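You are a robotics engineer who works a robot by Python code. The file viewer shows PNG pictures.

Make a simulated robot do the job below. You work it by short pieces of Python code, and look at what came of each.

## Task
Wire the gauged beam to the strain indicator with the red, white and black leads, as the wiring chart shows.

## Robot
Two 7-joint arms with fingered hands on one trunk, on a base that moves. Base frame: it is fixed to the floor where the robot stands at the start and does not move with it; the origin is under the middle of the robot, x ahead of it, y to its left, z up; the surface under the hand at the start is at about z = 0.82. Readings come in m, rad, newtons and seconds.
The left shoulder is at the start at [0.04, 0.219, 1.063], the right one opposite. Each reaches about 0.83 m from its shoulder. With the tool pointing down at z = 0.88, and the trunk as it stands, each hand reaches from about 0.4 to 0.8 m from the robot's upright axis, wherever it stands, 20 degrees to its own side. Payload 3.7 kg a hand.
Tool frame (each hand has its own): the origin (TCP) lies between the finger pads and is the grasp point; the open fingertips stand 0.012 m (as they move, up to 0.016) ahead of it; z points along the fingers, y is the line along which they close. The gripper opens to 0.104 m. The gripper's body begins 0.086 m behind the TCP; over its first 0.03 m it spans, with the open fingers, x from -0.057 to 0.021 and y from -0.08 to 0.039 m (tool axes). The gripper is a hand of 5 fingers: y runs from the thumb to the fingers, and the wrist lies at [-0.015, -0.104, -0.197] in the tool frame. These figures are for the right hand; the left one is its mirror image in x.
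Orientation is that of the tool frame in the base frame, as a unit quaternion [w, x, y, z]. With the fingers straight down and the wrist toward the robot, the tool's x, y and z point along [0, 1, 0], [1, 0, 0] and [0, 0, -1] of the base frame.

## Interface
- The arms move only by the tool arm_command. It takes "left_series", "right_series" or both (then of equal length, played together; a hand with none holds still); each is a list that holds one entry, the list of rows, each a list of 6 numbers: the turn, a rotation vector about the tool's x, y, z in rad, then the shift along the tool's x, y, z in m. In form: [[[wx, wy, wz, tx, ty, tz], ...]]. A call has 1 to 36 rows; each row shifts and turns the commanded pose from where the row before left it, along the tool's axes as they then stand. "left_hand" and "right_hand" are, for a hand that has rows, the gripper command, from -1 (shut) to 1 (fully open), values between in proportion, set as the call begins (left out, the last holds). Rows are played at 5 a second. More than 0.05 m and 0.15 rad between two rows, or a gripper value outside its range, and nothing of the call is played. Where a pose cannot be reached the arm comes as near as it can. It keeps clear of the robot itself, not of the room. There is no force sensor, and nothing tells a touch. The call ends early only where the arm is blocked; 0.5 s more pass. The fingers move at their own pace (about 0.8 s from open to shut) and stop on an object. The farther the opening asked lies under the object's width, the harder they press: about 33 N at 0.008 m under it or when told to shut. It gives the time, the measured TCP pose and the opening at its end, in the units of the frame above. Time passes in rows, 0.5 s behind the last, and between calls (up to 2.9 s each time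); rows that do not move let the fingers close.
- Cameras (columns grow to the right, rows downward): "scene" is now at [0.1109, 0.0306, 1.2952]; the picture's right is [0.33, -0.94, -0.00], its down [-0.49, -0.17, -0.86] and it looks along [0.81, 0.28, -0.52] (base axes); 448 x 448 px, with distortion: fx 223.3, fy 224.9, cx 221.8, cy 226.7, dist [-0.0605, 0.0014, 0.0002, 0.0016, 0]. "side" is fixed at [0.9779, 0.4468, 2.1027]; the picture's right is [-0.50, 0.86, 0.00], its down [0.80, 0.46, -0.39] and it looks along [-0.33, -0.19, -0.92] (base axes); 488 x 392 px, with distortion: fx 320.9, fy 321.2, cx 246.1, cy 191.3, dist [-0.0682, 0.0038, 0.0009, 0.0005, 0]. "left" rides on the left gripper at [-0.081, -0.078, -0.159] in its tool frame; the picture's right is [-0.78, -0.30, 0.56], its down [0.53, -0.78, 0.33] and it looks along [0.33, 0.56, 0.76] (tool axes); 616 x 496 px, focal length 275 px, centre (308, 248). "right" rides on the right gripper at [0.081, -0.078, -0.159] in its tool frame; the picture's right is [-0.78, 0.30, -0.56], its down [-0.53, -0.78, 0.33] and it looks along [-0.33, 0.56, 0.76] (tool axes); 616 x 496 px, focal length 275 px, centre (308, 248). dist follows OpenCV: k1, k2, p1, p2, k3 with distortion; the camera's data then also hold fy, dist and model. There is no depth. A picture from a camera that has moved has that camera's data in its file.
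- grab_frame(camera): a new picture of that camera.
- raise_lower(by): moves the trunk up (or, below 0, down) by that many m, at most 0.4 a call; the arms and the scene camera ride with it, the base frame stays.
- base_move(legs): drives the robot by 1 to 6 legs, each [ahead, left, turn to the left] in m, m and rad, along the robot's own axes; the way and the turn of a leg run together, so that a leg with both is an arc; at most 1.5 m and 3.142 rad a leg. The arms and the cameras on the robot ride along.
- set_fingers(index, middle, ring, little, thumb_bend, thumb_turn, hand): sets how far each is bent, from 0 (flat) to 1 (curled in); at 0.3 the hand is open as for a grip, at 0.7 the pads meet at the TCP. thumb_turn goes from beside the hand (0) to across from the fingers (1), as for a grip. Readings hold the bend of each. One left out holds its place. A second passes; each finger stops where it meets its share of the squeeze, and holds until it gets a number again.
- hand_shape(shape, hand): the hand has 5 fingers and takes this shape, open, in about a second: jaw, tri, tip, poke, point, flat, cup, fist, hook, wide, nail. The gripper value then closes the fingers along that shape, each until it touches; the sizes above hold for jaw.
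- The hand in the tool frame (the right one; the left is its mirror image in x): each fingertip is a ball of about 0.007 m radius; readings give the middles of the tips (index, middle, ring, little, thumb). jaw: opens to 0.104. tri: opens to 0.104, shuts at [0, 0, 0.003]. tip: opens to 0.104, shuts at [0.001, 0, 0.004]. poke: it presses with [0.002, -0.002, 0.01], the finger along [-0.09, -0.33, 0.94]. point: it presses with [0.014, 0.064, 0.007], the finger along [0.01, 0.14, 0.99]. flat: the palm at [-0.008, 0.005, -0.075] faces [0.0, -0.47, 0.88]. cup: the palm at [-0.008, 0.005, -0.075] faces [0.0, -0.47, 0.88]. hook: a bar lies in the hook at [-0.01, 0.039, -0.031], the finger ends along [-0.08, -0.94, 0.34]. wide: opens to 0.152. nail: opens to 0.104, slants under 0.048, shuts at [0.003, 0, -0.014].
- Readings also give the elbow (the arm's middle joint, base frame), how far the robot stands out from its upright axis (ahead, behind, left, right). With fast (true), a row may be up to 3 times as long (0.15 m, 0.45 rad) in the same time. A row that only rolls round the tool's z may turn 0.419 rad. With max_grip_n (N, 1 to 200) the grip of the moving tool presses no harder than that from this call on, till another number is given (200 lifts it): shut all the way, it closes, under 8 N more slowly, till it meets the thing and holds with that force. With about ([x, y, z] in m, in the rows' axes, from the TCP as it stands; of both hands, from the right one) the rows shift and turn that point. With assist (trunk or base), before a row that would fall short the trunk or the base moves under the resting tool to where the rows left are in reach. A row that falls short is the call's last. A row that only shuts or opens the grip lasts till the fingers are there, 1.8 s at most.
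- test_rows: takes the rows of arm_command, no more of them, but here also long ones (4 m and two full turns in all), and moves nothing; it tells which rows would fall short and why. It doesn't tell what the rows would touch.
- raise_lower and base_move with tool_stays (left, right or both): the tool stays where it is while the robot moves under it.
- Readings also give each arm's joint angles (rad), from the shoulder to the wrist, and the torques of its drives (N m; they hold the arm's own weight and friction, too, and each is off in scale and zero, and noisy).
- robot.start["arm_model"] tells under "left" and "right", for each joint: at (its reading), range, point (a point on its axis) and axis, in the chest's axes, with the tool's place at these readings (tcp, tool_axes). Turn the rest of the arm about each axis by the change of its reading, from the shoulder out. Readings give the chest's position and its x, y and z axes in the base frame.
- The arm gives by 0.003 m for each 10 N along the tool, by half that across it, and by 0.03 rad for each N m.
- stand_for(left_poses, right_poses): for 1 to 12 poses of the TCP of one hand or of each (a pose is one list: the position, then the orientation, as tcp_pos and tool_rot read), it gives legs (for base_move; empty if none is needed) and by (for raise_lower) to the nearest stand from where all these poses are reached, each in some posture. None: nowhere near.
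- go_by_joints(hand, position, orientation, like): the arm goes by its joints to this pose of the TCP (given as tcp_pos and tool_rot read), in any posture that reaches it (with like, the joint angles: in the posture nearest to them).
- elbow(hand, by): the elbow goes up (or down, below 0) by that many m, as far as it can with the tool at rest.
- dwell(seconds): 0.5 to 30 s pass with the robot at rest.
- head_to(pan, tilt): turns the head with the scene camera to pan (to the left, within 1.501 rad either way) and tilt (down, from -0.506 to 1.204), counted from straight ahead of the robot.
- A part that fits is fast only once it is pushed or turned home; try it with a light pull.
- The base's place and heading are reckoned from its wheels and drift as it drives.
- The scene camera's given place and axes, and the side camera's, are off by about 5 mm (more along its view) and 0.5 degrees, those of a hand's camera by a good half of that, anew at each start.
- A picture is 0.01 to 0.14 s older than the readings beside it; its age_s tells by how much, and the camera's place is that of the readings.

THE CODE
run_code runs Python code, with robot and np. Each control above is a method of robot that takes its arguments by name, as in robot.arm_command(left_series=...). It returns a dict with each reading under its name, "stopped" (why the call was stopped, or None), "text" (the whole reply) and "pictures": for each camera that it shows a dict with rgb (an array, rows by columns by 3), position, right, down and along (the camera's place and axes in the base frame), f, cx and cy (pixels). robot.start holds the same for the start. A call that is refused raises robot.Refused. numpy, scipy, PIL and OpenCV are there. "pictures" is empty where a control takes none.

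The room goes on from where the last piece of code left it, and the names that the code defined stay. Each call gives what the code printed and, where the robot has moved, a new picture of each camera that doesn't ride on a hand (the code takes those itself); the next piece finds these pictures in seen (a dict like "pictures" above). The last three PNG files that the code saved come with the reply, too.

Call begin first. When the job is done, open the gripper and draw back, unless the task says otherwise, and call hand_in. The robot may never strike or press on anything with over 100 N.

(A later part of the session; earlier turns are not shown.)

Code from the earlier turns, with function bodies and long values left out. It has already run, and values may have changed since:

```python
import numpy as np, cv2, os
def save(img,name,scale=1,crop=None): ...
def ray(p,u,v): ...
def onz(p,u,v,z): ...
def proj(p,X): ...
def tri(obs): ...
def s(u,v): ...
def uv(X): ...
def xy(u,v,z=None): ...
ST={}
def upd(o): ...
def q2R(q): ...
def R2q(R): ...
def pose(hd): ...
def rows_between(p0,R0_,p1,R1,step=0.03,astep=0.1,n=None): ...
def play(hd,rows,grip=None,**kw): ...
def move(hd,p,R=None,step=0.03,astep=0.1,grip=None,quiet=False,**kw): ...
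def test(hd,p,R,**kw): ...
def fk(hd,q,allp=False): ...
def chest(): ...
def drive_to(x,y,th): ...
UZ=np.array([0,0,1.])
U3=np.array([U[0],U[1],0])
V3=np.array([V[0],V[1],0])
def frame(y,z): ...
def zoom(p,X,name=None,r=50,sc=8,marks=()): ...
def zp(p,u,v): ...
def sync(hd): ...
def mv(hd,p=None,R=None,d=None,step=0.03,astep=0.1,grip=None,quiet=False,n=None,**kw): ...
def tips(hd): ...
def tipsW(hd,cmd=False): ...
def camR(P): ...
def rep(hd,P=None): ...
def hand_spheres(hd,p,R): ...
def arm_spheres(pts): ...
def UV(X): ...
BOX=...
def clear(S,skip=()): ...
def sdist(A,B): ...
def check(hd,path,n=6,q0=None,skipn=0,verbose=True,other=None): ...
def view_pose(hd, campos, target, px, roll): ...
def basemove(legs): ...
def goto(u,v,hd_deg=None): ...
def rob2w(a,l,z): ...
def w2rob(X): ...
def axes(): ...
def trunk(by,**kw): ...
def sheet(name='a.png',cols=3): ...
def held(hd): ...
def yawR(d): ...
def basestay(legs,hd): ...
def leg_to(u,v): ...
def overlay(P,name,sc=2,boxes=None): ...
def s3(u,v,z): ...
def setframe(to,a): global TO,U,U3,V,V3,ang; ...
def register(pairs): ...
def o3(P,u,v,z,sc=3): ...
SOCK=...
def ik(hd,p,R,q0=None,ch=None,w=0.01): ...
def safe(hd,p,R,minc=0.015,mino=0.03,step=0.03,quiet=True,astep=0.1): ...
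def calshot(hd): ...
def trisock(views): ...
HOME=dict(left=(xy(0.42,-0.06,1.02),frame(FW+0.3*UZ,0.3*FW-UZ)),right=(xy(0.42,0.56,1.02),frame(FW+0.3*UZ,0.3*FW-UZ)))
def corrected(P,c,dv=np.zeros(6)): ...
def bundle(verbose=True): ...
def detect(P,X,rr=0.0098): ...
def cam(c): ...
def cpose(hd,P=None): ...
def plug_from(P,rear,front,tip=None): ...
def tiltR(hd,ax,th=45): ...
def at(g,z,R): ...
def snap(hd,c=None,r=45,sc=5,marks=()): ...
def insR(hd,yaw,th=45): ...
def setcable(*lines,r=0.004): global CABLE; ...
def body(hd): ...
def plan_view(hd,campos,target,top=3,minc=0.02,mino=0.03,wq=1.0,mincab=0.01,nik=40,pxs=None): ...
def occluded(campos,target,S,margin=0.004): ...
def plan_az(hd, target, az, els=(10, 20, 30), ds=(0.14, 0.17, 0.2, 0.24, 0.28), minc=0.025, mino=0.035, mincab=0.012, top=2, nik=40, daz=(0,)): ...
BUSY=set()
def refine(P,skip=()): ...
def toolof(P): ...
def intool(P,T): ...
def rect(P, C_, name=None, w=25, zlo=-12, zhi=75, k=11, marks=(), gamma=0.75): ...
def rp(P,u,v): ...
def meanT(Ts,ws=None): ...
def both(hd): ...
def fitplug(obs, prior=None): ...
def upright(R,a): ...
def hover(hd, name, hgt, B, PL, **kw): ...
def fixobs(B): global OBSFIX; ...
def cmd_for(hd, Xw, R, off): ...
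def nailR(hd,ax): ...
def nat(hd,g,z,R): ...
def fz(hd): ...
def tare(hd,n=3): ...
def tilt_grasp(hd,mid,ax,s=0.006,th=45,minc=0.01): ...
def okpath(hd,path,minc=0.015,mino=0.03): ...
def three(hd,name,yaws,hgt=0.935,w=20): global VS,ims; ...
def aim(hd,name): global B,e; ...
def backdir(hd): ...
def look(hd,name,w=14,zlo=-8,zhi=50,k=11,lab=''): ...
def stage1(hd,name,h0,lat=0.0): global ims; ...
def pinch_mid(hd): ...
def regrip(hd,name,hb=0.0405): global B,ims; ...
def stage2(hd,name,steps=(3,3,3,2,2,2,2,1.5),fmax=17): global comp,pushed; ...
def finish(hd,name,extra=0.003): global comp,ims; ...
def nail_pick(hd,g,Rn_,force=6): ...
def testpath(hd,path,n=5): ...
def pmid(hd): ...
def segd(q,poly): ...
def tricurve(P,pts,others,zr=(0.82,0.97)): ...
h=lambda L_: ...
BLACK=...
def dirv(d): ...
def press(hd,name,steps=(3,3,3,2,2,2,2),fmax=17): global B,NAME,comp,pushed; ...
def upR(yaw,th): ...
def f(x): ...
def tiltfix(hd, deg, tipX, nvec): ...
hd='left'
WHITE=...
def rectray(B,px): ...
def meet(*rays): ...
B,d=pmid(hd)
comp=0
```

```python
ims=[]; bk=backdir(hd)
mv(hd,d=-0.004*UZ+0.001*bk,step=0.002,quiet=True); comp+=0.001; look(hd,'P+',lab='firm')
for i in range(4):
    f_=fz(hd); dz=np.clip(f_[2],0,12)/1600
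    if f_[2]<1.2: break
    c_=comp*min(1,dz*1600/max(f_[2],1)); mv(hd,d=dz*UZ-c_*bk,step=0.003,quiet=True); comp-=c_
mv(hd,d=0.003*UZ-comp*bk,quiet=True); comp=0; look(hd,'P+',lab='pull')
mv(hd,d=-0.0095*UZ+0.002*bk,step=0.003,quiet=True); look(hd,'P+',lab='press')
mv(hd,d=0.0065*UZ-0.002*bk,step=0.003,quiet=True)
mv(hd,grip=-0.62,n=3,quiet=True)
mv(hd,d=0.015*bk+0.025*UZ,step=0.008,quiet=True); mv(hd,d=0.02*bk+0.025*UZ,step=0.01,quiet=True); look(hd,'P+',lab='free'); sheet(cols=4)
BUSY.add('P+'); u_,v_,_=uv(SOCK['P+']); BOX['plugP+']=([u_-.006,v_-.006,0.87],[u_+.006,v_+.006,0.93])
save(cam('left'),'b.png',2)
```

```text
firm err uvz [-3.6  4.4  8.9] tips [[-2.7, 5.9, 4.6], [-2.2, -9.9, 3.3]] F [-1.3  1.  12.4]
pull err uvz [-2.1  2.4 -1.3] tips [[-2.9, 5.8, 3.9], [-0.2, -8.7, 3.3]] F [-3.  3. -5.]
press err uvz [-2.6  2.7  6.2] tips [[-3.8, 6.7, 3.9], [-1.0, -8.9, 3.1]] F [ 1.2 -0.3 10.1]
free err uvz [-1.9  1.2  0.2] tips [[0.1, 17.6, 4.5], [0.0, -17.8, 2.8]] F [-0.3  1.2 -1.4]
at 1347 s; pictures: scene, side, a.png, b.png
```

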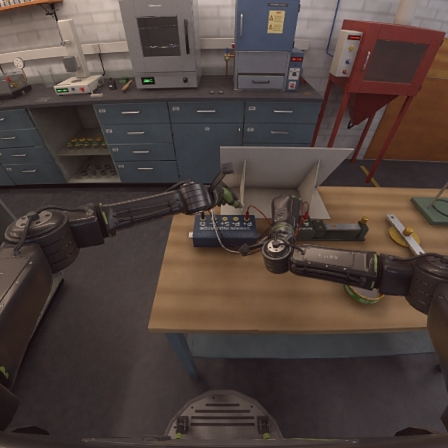

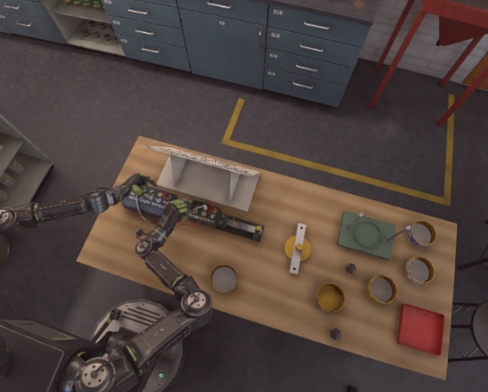

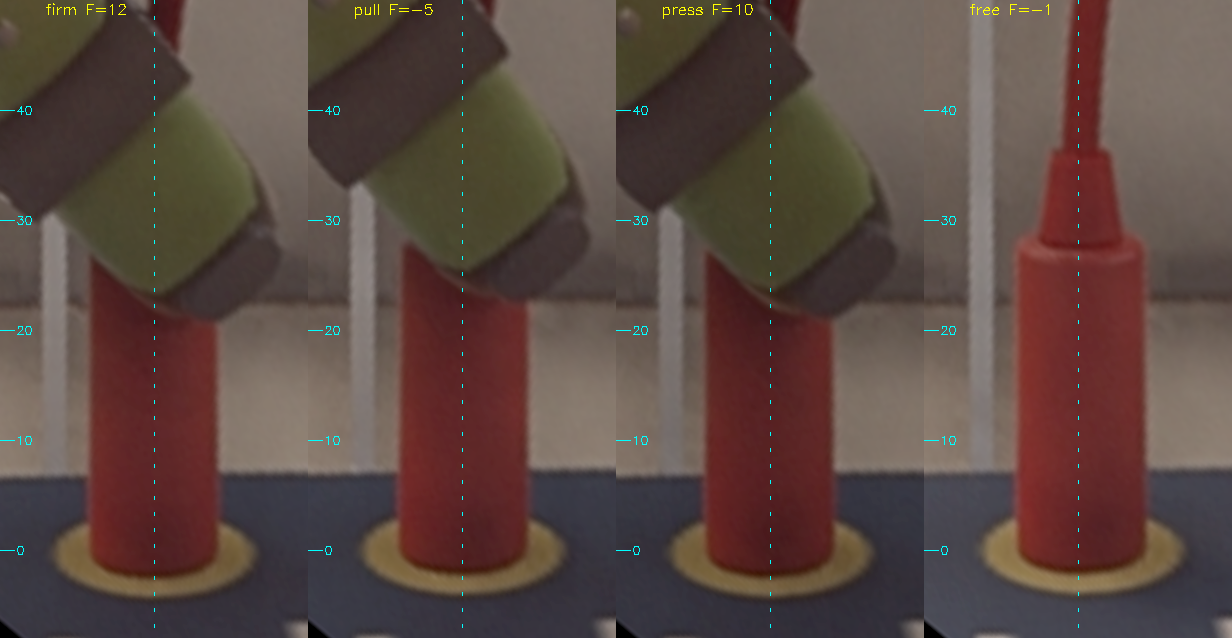

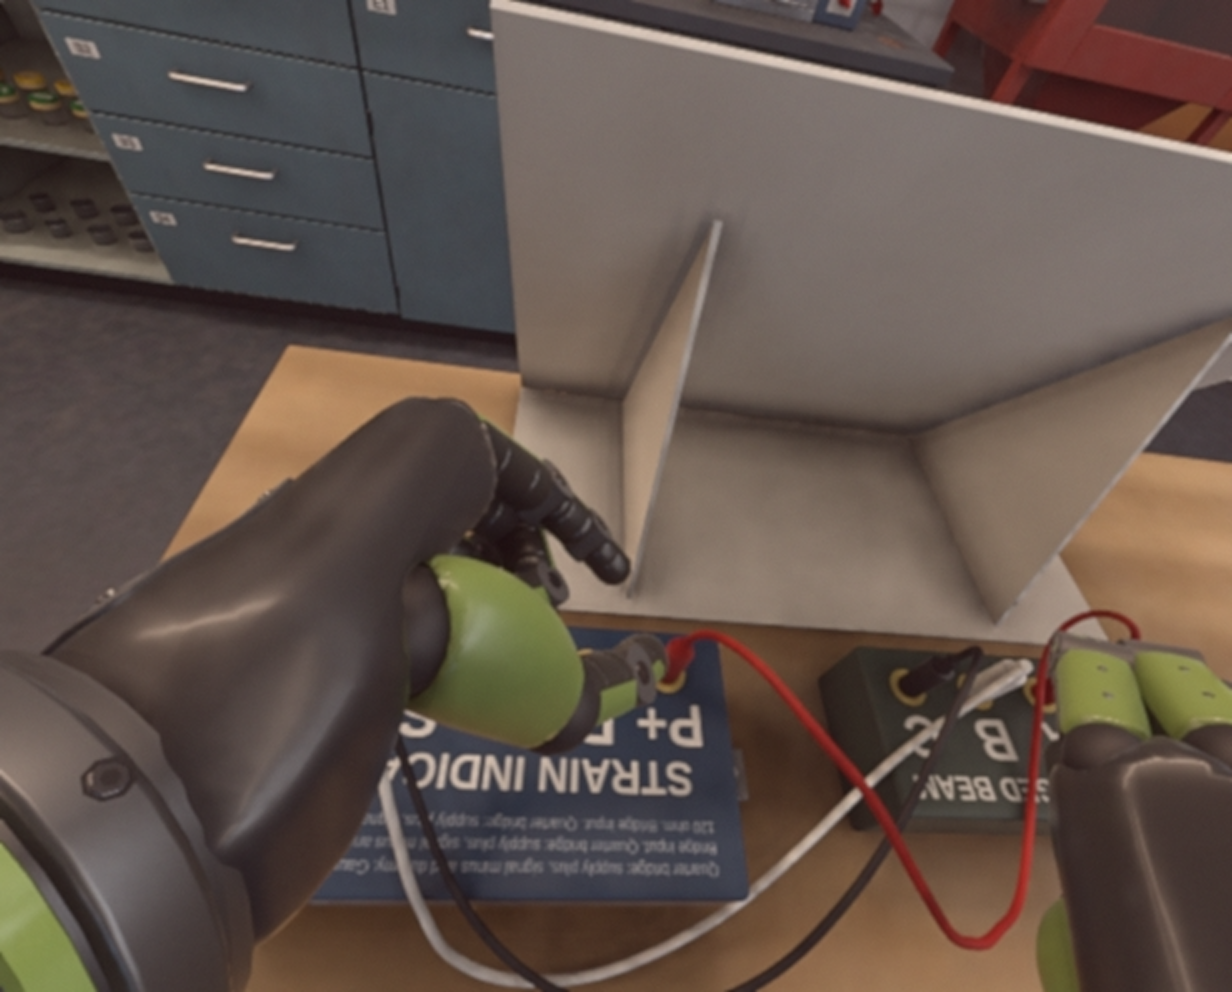

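```python
RED=[(0.254,0.476,0.907),(0.25,0.47,0.945),(0.25,0.46,0.91),(0.27,0.46,0.88),(0.335,0.43,0.875),(0.36,0.38,0.875),(0.33,0.34,0.90),(0.285,0.305,0.93),(0.26,0.28,0.93),(0.254,0.274,0.907)]
setcable(BLACK,WHITE,RED,r=0.003)
mv('left',d=0.05*UZ+0.04*U3-0.04*V3,step=0.02,quiet=True)
print(safe('left',xy(0.42,-0.22,1.04),HOME['left'][1]))
mv('right',d=0.04*UZ+0.08*U3,step=0.02,quiet=True)
views=[]
for tg,az in ((xy(0.254,0.438,0.885),-15),(xy(0.254,0.19,0.885),-12)):
    G=plan_az('right',tg,az,els=(16,22),ds=(0.24,0.27),daz=(-6,0,6),mincab=0.03,minc=0.04,top=12)
    G=[g_ for g_ in G if abs(g_[3][0])<0.7] or G
    if G and safe('right',*G[0][1:3],step=0.02): views.append(refine(cam('right')))
for i,Q in enumerate(views): save(Q,'ab'[i]+'.png',2)
ims=[]
for n in ('D','S-','P+','C','B','A'):
    Q=views[0] if n in 'CBA' else views[-1]
    im=rect(Q,SOCK[n],w=13,zlo=-8,zhi=48,k=10); cv2.putText(im,n,(200,22),0,0.8,(255,255,0),2); ims.append(im)
sheet('c.png',cols=6)
```

```text
True
az -21 el 16 d 0.24 tcp [0.295 0.607 0.947] px (0.8, -0.5) margin 0.93 (0.043, 'knob', 1) other 0.318 turn 0.73
az -15 el 16 d 0.24 tcp [0.312 0.601 0.95 ] px (0.8, -0.5) margin 0.84 (0.0499, 'knob', 1) other 0.318 turn 0.73
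az -21 el 16 d 0.24 tcp [0.286 0.586 0.939] px (0.6, -0.4) margin 0.95 (0.0483, 'beam2', 1) other 0.318 turn 0.75
az -15 el 22 d 0.24 tcp [0.312 0.605 0.939] px (0.8, -0.5) margin 0.84 (0.0422, 'knob', 1) other 0.318 turn 0.55
az -9 el 16 d 0.24 tcp [0.298 0.538 0.95 ] px (0.6, 0) margin 0.68 (0.0565, 'beam2', 1) other 0.318 turn 0.76
az -9 el 16 d 0.24 tcp [0.327 0.592 0.956] px (0.8, -0.5) margin 0.74 (0.0631, 'knob', 1) other 0.318 turn 0.77
az -21 el 22 d 0.24 tcp [0.286 0.589 0.931] px (0.6, -0.4) margin 1.01 (0.0406, 'beam2', 1) other 0.318 turn 0.58
az -15 el 16 d 0.24 tcp [0.3   0.579 0.948] px (0.6, -0.4) margin 0.88 (0.0577, 'beam2', 1) other 0.318 turn 0.78
az -9 el 22 d 0.24 tcp [0.327 0.597 0.945] px (0.8, -0.5) margin 0.74 (0.0546, 'knob', 1) other 0.318 turn 0.59
az -15 el 22 d 0.24 tcp [0.298 0.583 0.939] px (0.6, -0.4) margin 0.89 (0.0494, 'beam2', 1) other 0.318 turn 0.60
az -9 el 16 d 0.24 tcp [0.308 0.562 0.957] px (0.85, 0.1) margin 0.52 (0.0421, 'sieve', 13) other 0.318 turn 0.83
az -9 el 22 d 0.24 tcp [0.292 0.539 0.951] px (0.6, 0) margin 0.84 (0.058, 'beam2', 1) other 0.318 turn 0.64
  refine right [0. 0. 0.] {}
az -6 el 16 d 0.24 tcp [0.31  0.299 0.977] px (0.85, 0.1) margin 0.79 (0.0586, 'plugP+', 1) other 0.318 turn 0.89
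az -6 el 16 d 0.24 tcp [0.33  0.33  0.978] px (0.8, -0.5) margin 0.50 (0.0852, 'plugP+', 0) other 0.318 turn 0.90
az -12 el 16 d 0.24 tcp [0.297 0.293 0.991] px (0.85, 0.1) margin 0.83 (0.056, 'plugP+', 1) other 0.318 turn 0.97
az -6 el 22 d 0.24 tcp [0.301 0.3   0.981] px (0.85, 0.1) margin 0.79 (0.0555, 'plugP+', 1) other 0.318 turn 0.78
az -6 el 16 d 0.24 tcp [0.314 0.305 0.98 ] px (0.6, -0.4) margin 0.61 (0.0649, 'plugP+', 0) other 0.318 turn 0.99
az -6 el 16 d 0.24 tcp [0.294 0.246 0.986] px (0.6, 0.4) margin 0.94 (0.0499, 'plugP+', 1) other 0.318 turn 0.99
az -6 el 16 d 0.24 tcp [0.306 0.277 1.   ] px (0.85, 0.1) margin 0.80 (0.0671, 'plugP+', 1) other 0.318 turn 1.01
az -6 el 22 d 0.24 tcp [0.308 0.314 0.972] px (0.6, -0.4) margin 0.63 (0.0583, 'plugP+', 0) other 0.318 turn 0.82
az -6 el 16 d 0.24 tcp [0.296 0.257 0.984] px (0.6, 0) margin 0.80 (0.0513, 'plugP+', 1) other 0.318 turn 1.03
az -18 el 22 d 0.24 tcp [0.276 0.304 0.986] px (0.85, 0.1) margin 0.86 (0.0465, 'plugP+', 1) other 0.318 turn 0.85
az -12 el 16 d 0.24 tcp [0.289 0.241 0.99 ] px (0.6, 0.4) margin 0.97 (0.0511, 'plugP+', 1) other 0.318 turn 1.06
az -12 el 22 d 0.24 tcp [0.286 0.292 0.995] px (0.85, 0.1) margin 0.81 (0.0545, 'plugP+', 1) other 0.318 turn 0.87
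  refine right [-0.1  0.4  0.1] {'S+': [0.0, -0.0], 'P-': [0.0, 0.0]}
at 1361 s; pictures: scene, side, a.png, b.png, c.png
```

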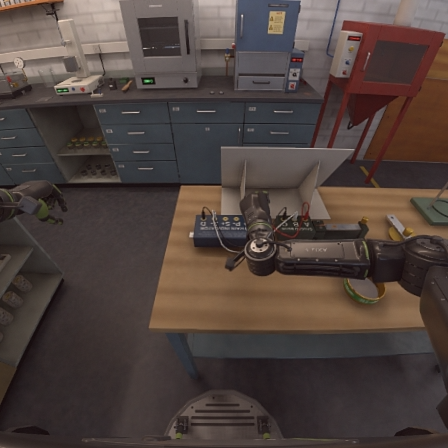

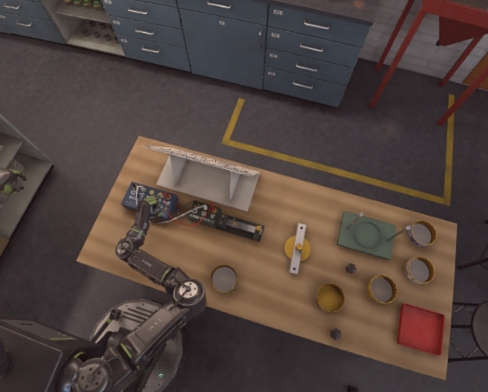

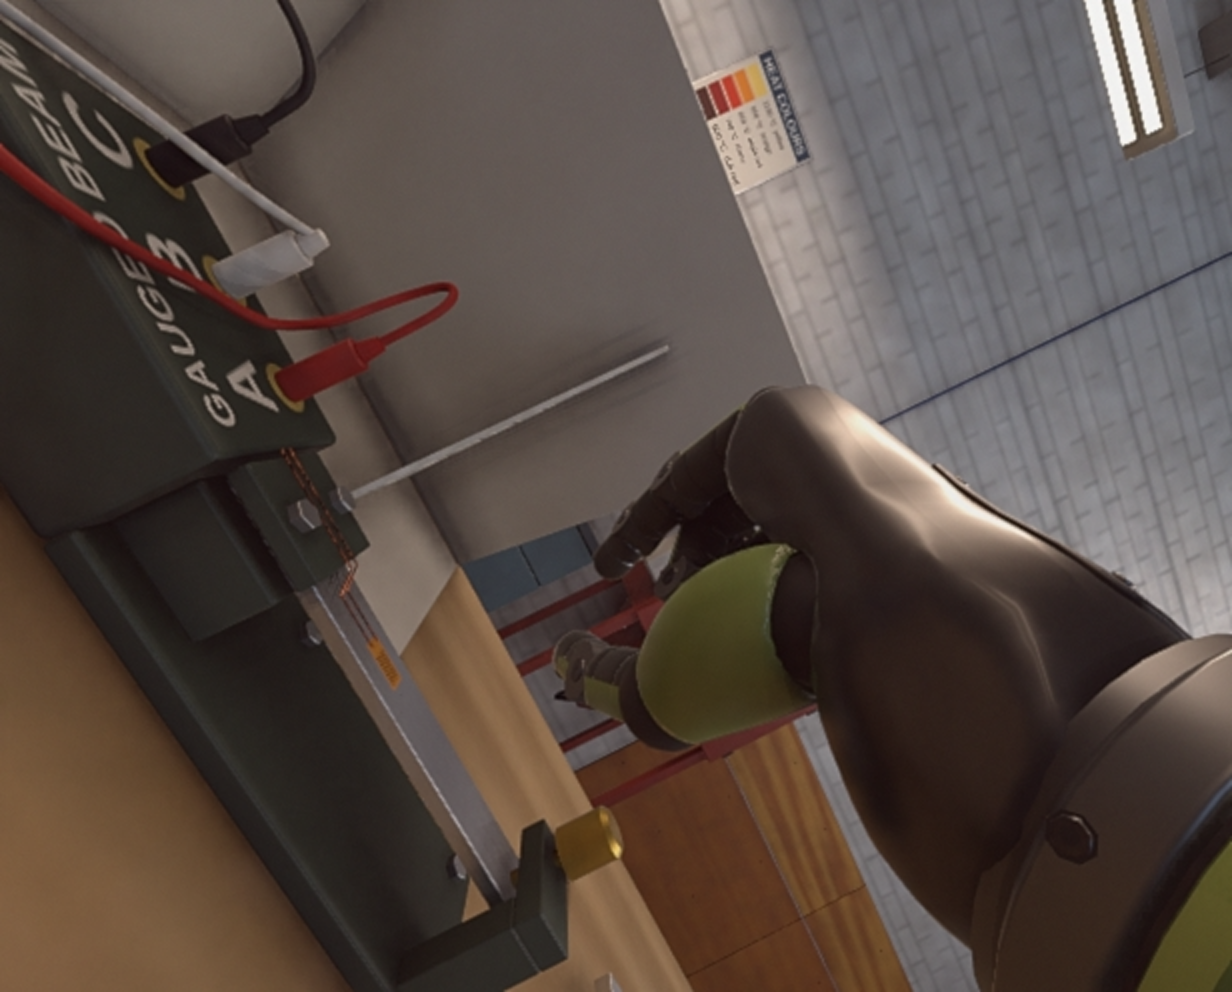

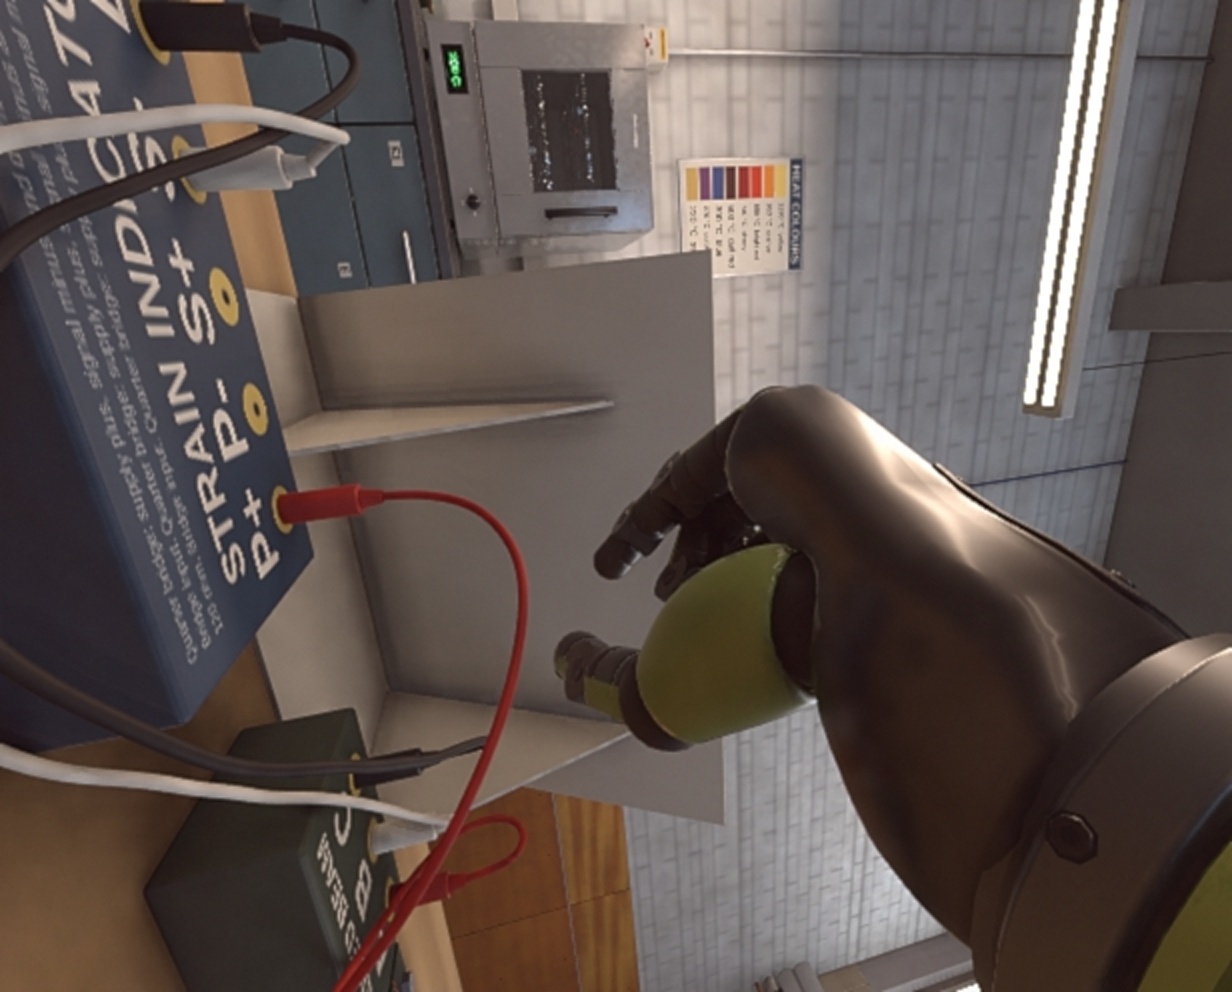

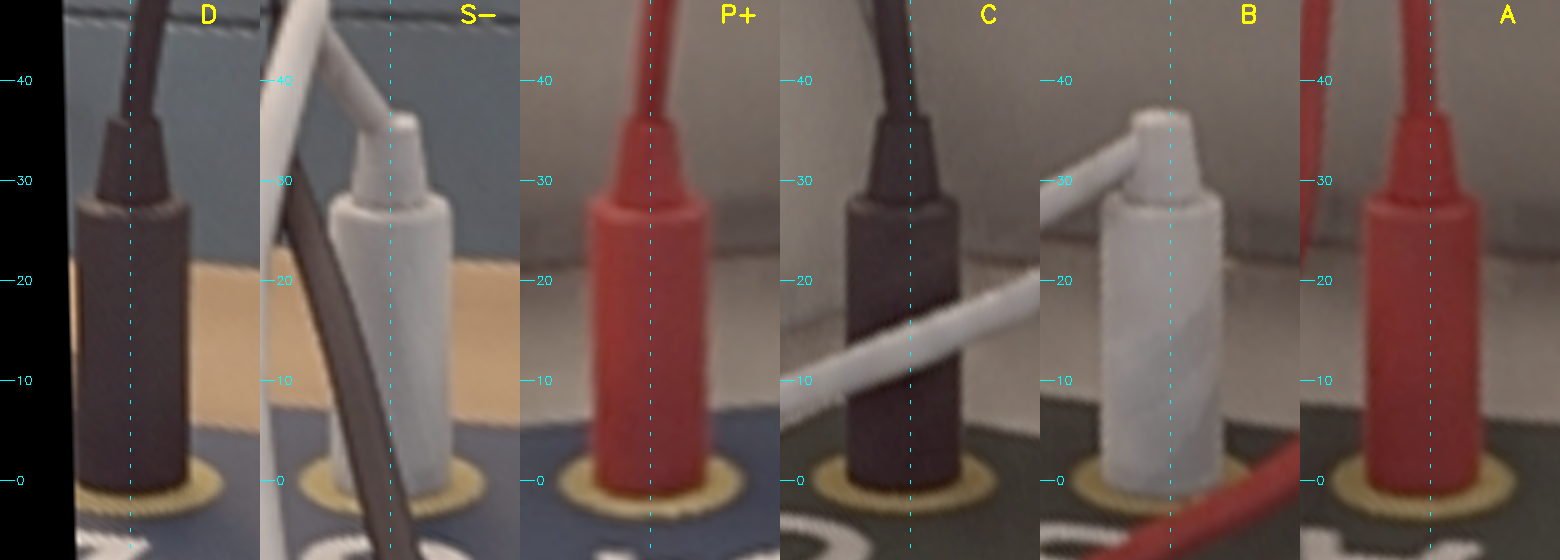

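```python
mv('right',d=0.04*UZ+0.07*U3,step=0.02,quiet=True)
print(safe('right',xy(0.44,0.60,1.05),HOME['right'][1]))
for h_ in ('left','right'):
    upd(robot.hand_shape(shape='jaw',hand=h_)); mv(h_,grip=1,max_grip_n=200,n=3,quiet=True)
upd(robot.dwell(seconds=3))
S0=robot.start['pictures']; print(list(S0))
a=S0['side']['rgb'][100:392,40:488]; b=cam('side')['rgb'][100:392,40:488]
save(np.vstack([a,b]),'a.png',2.2)
save(cam('scene'),'b.png',4,(160,170,390,310))
Q=S0['scene']; save(Q,'c.png',2.5)
print(ST['left_grip_width'],ST['right_grip_width'],np.round(uv(pose('left')[0]),2),np.round(uv(pose('right')[0]),2))
```

```text
True
['scene', 'right', 'left', 'side']
0.099 0.1023 [ 0.42 -0.22  1.04] [0.44 0.6  1.05]
at 1372 s; pictures: scene, side, a.png, b.png, c.png
```

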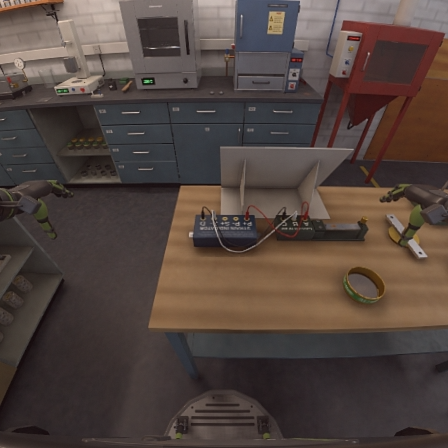

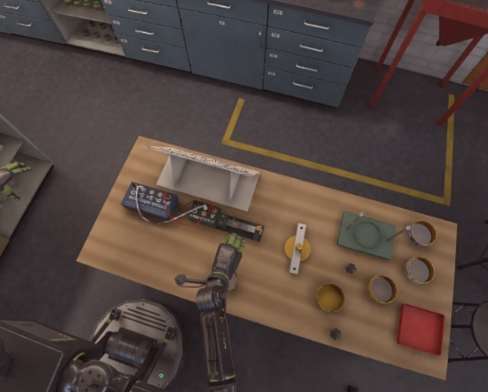

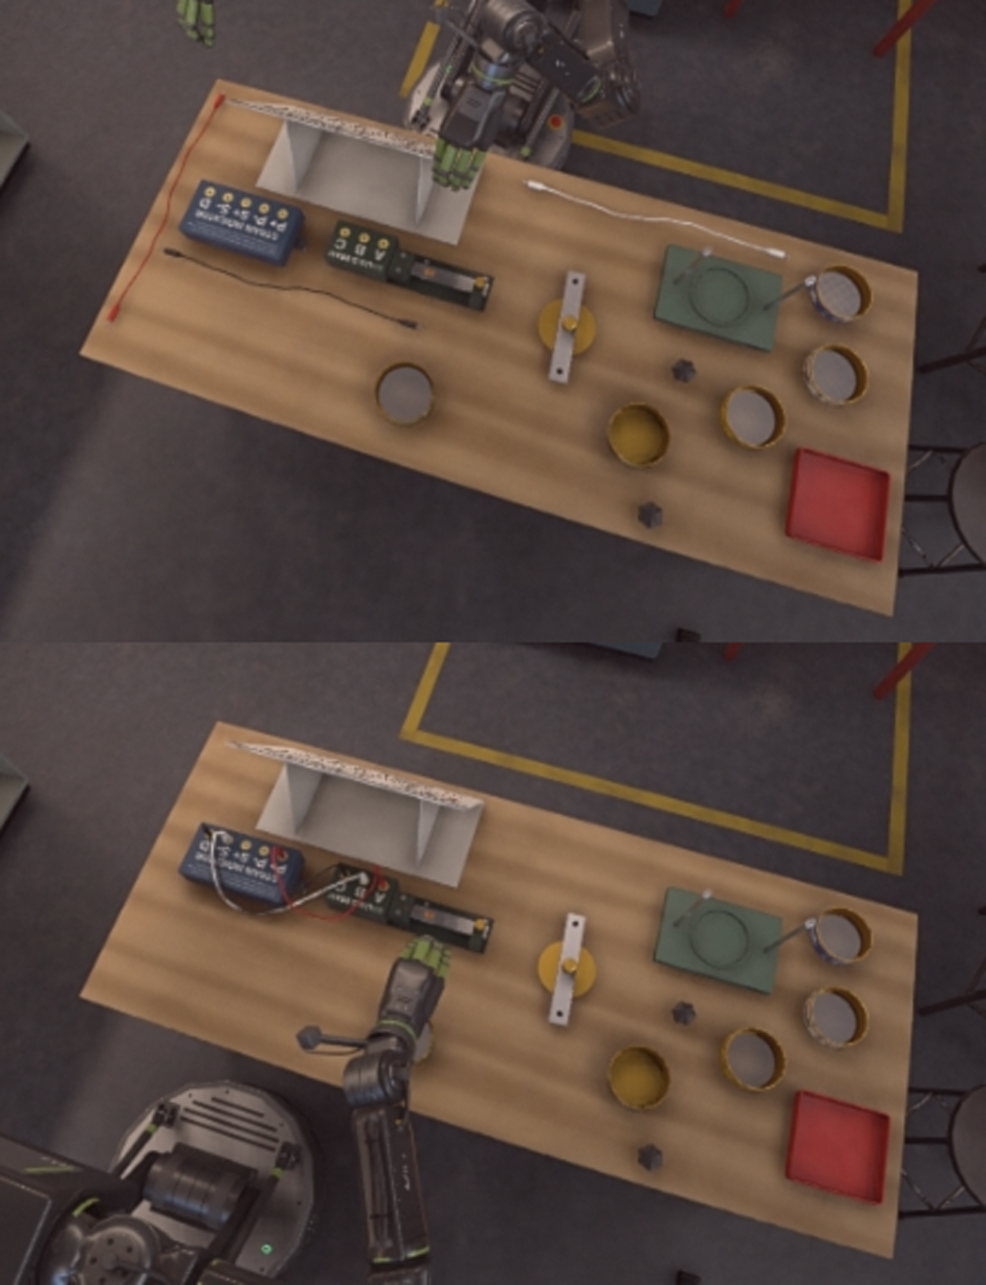

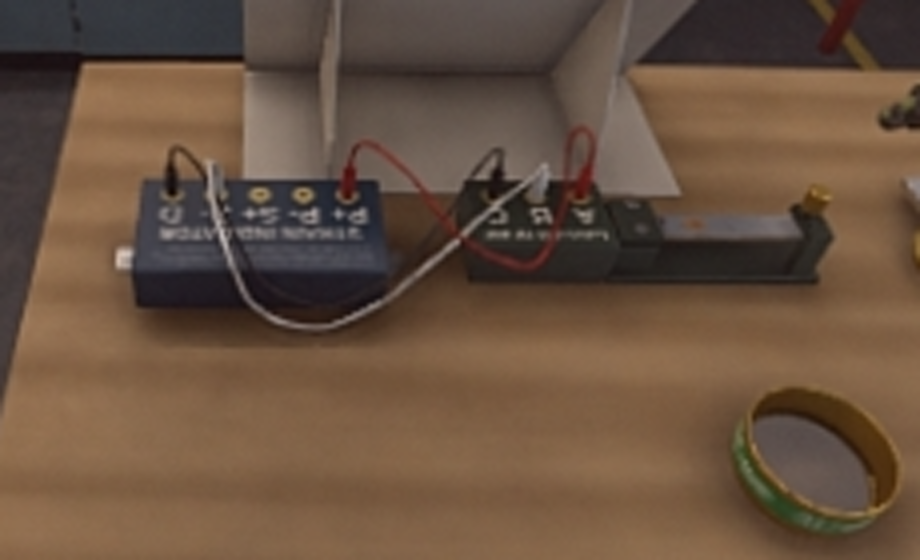

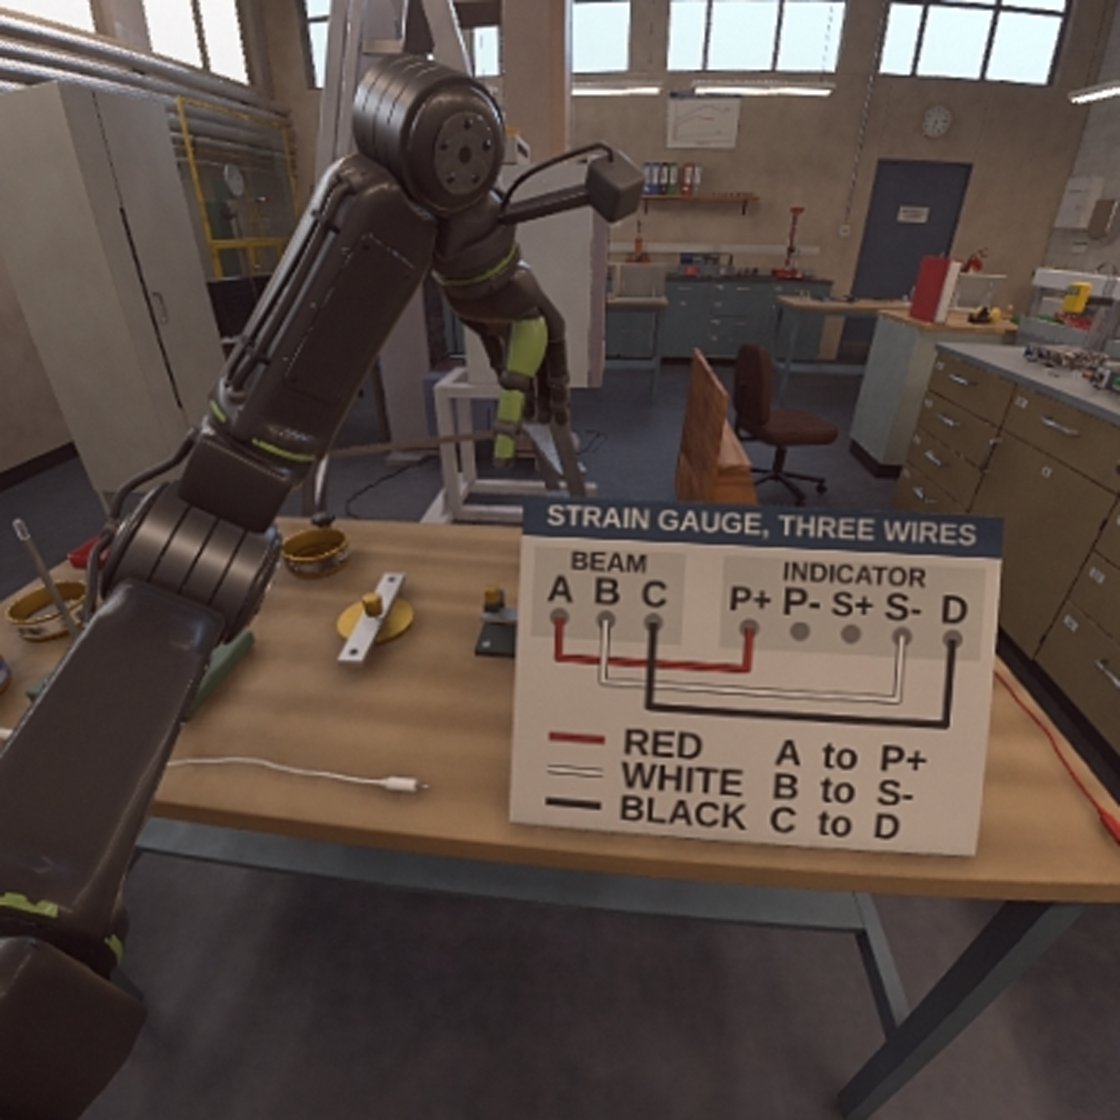

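Request:
hand_in()

```text
Handed in.
```

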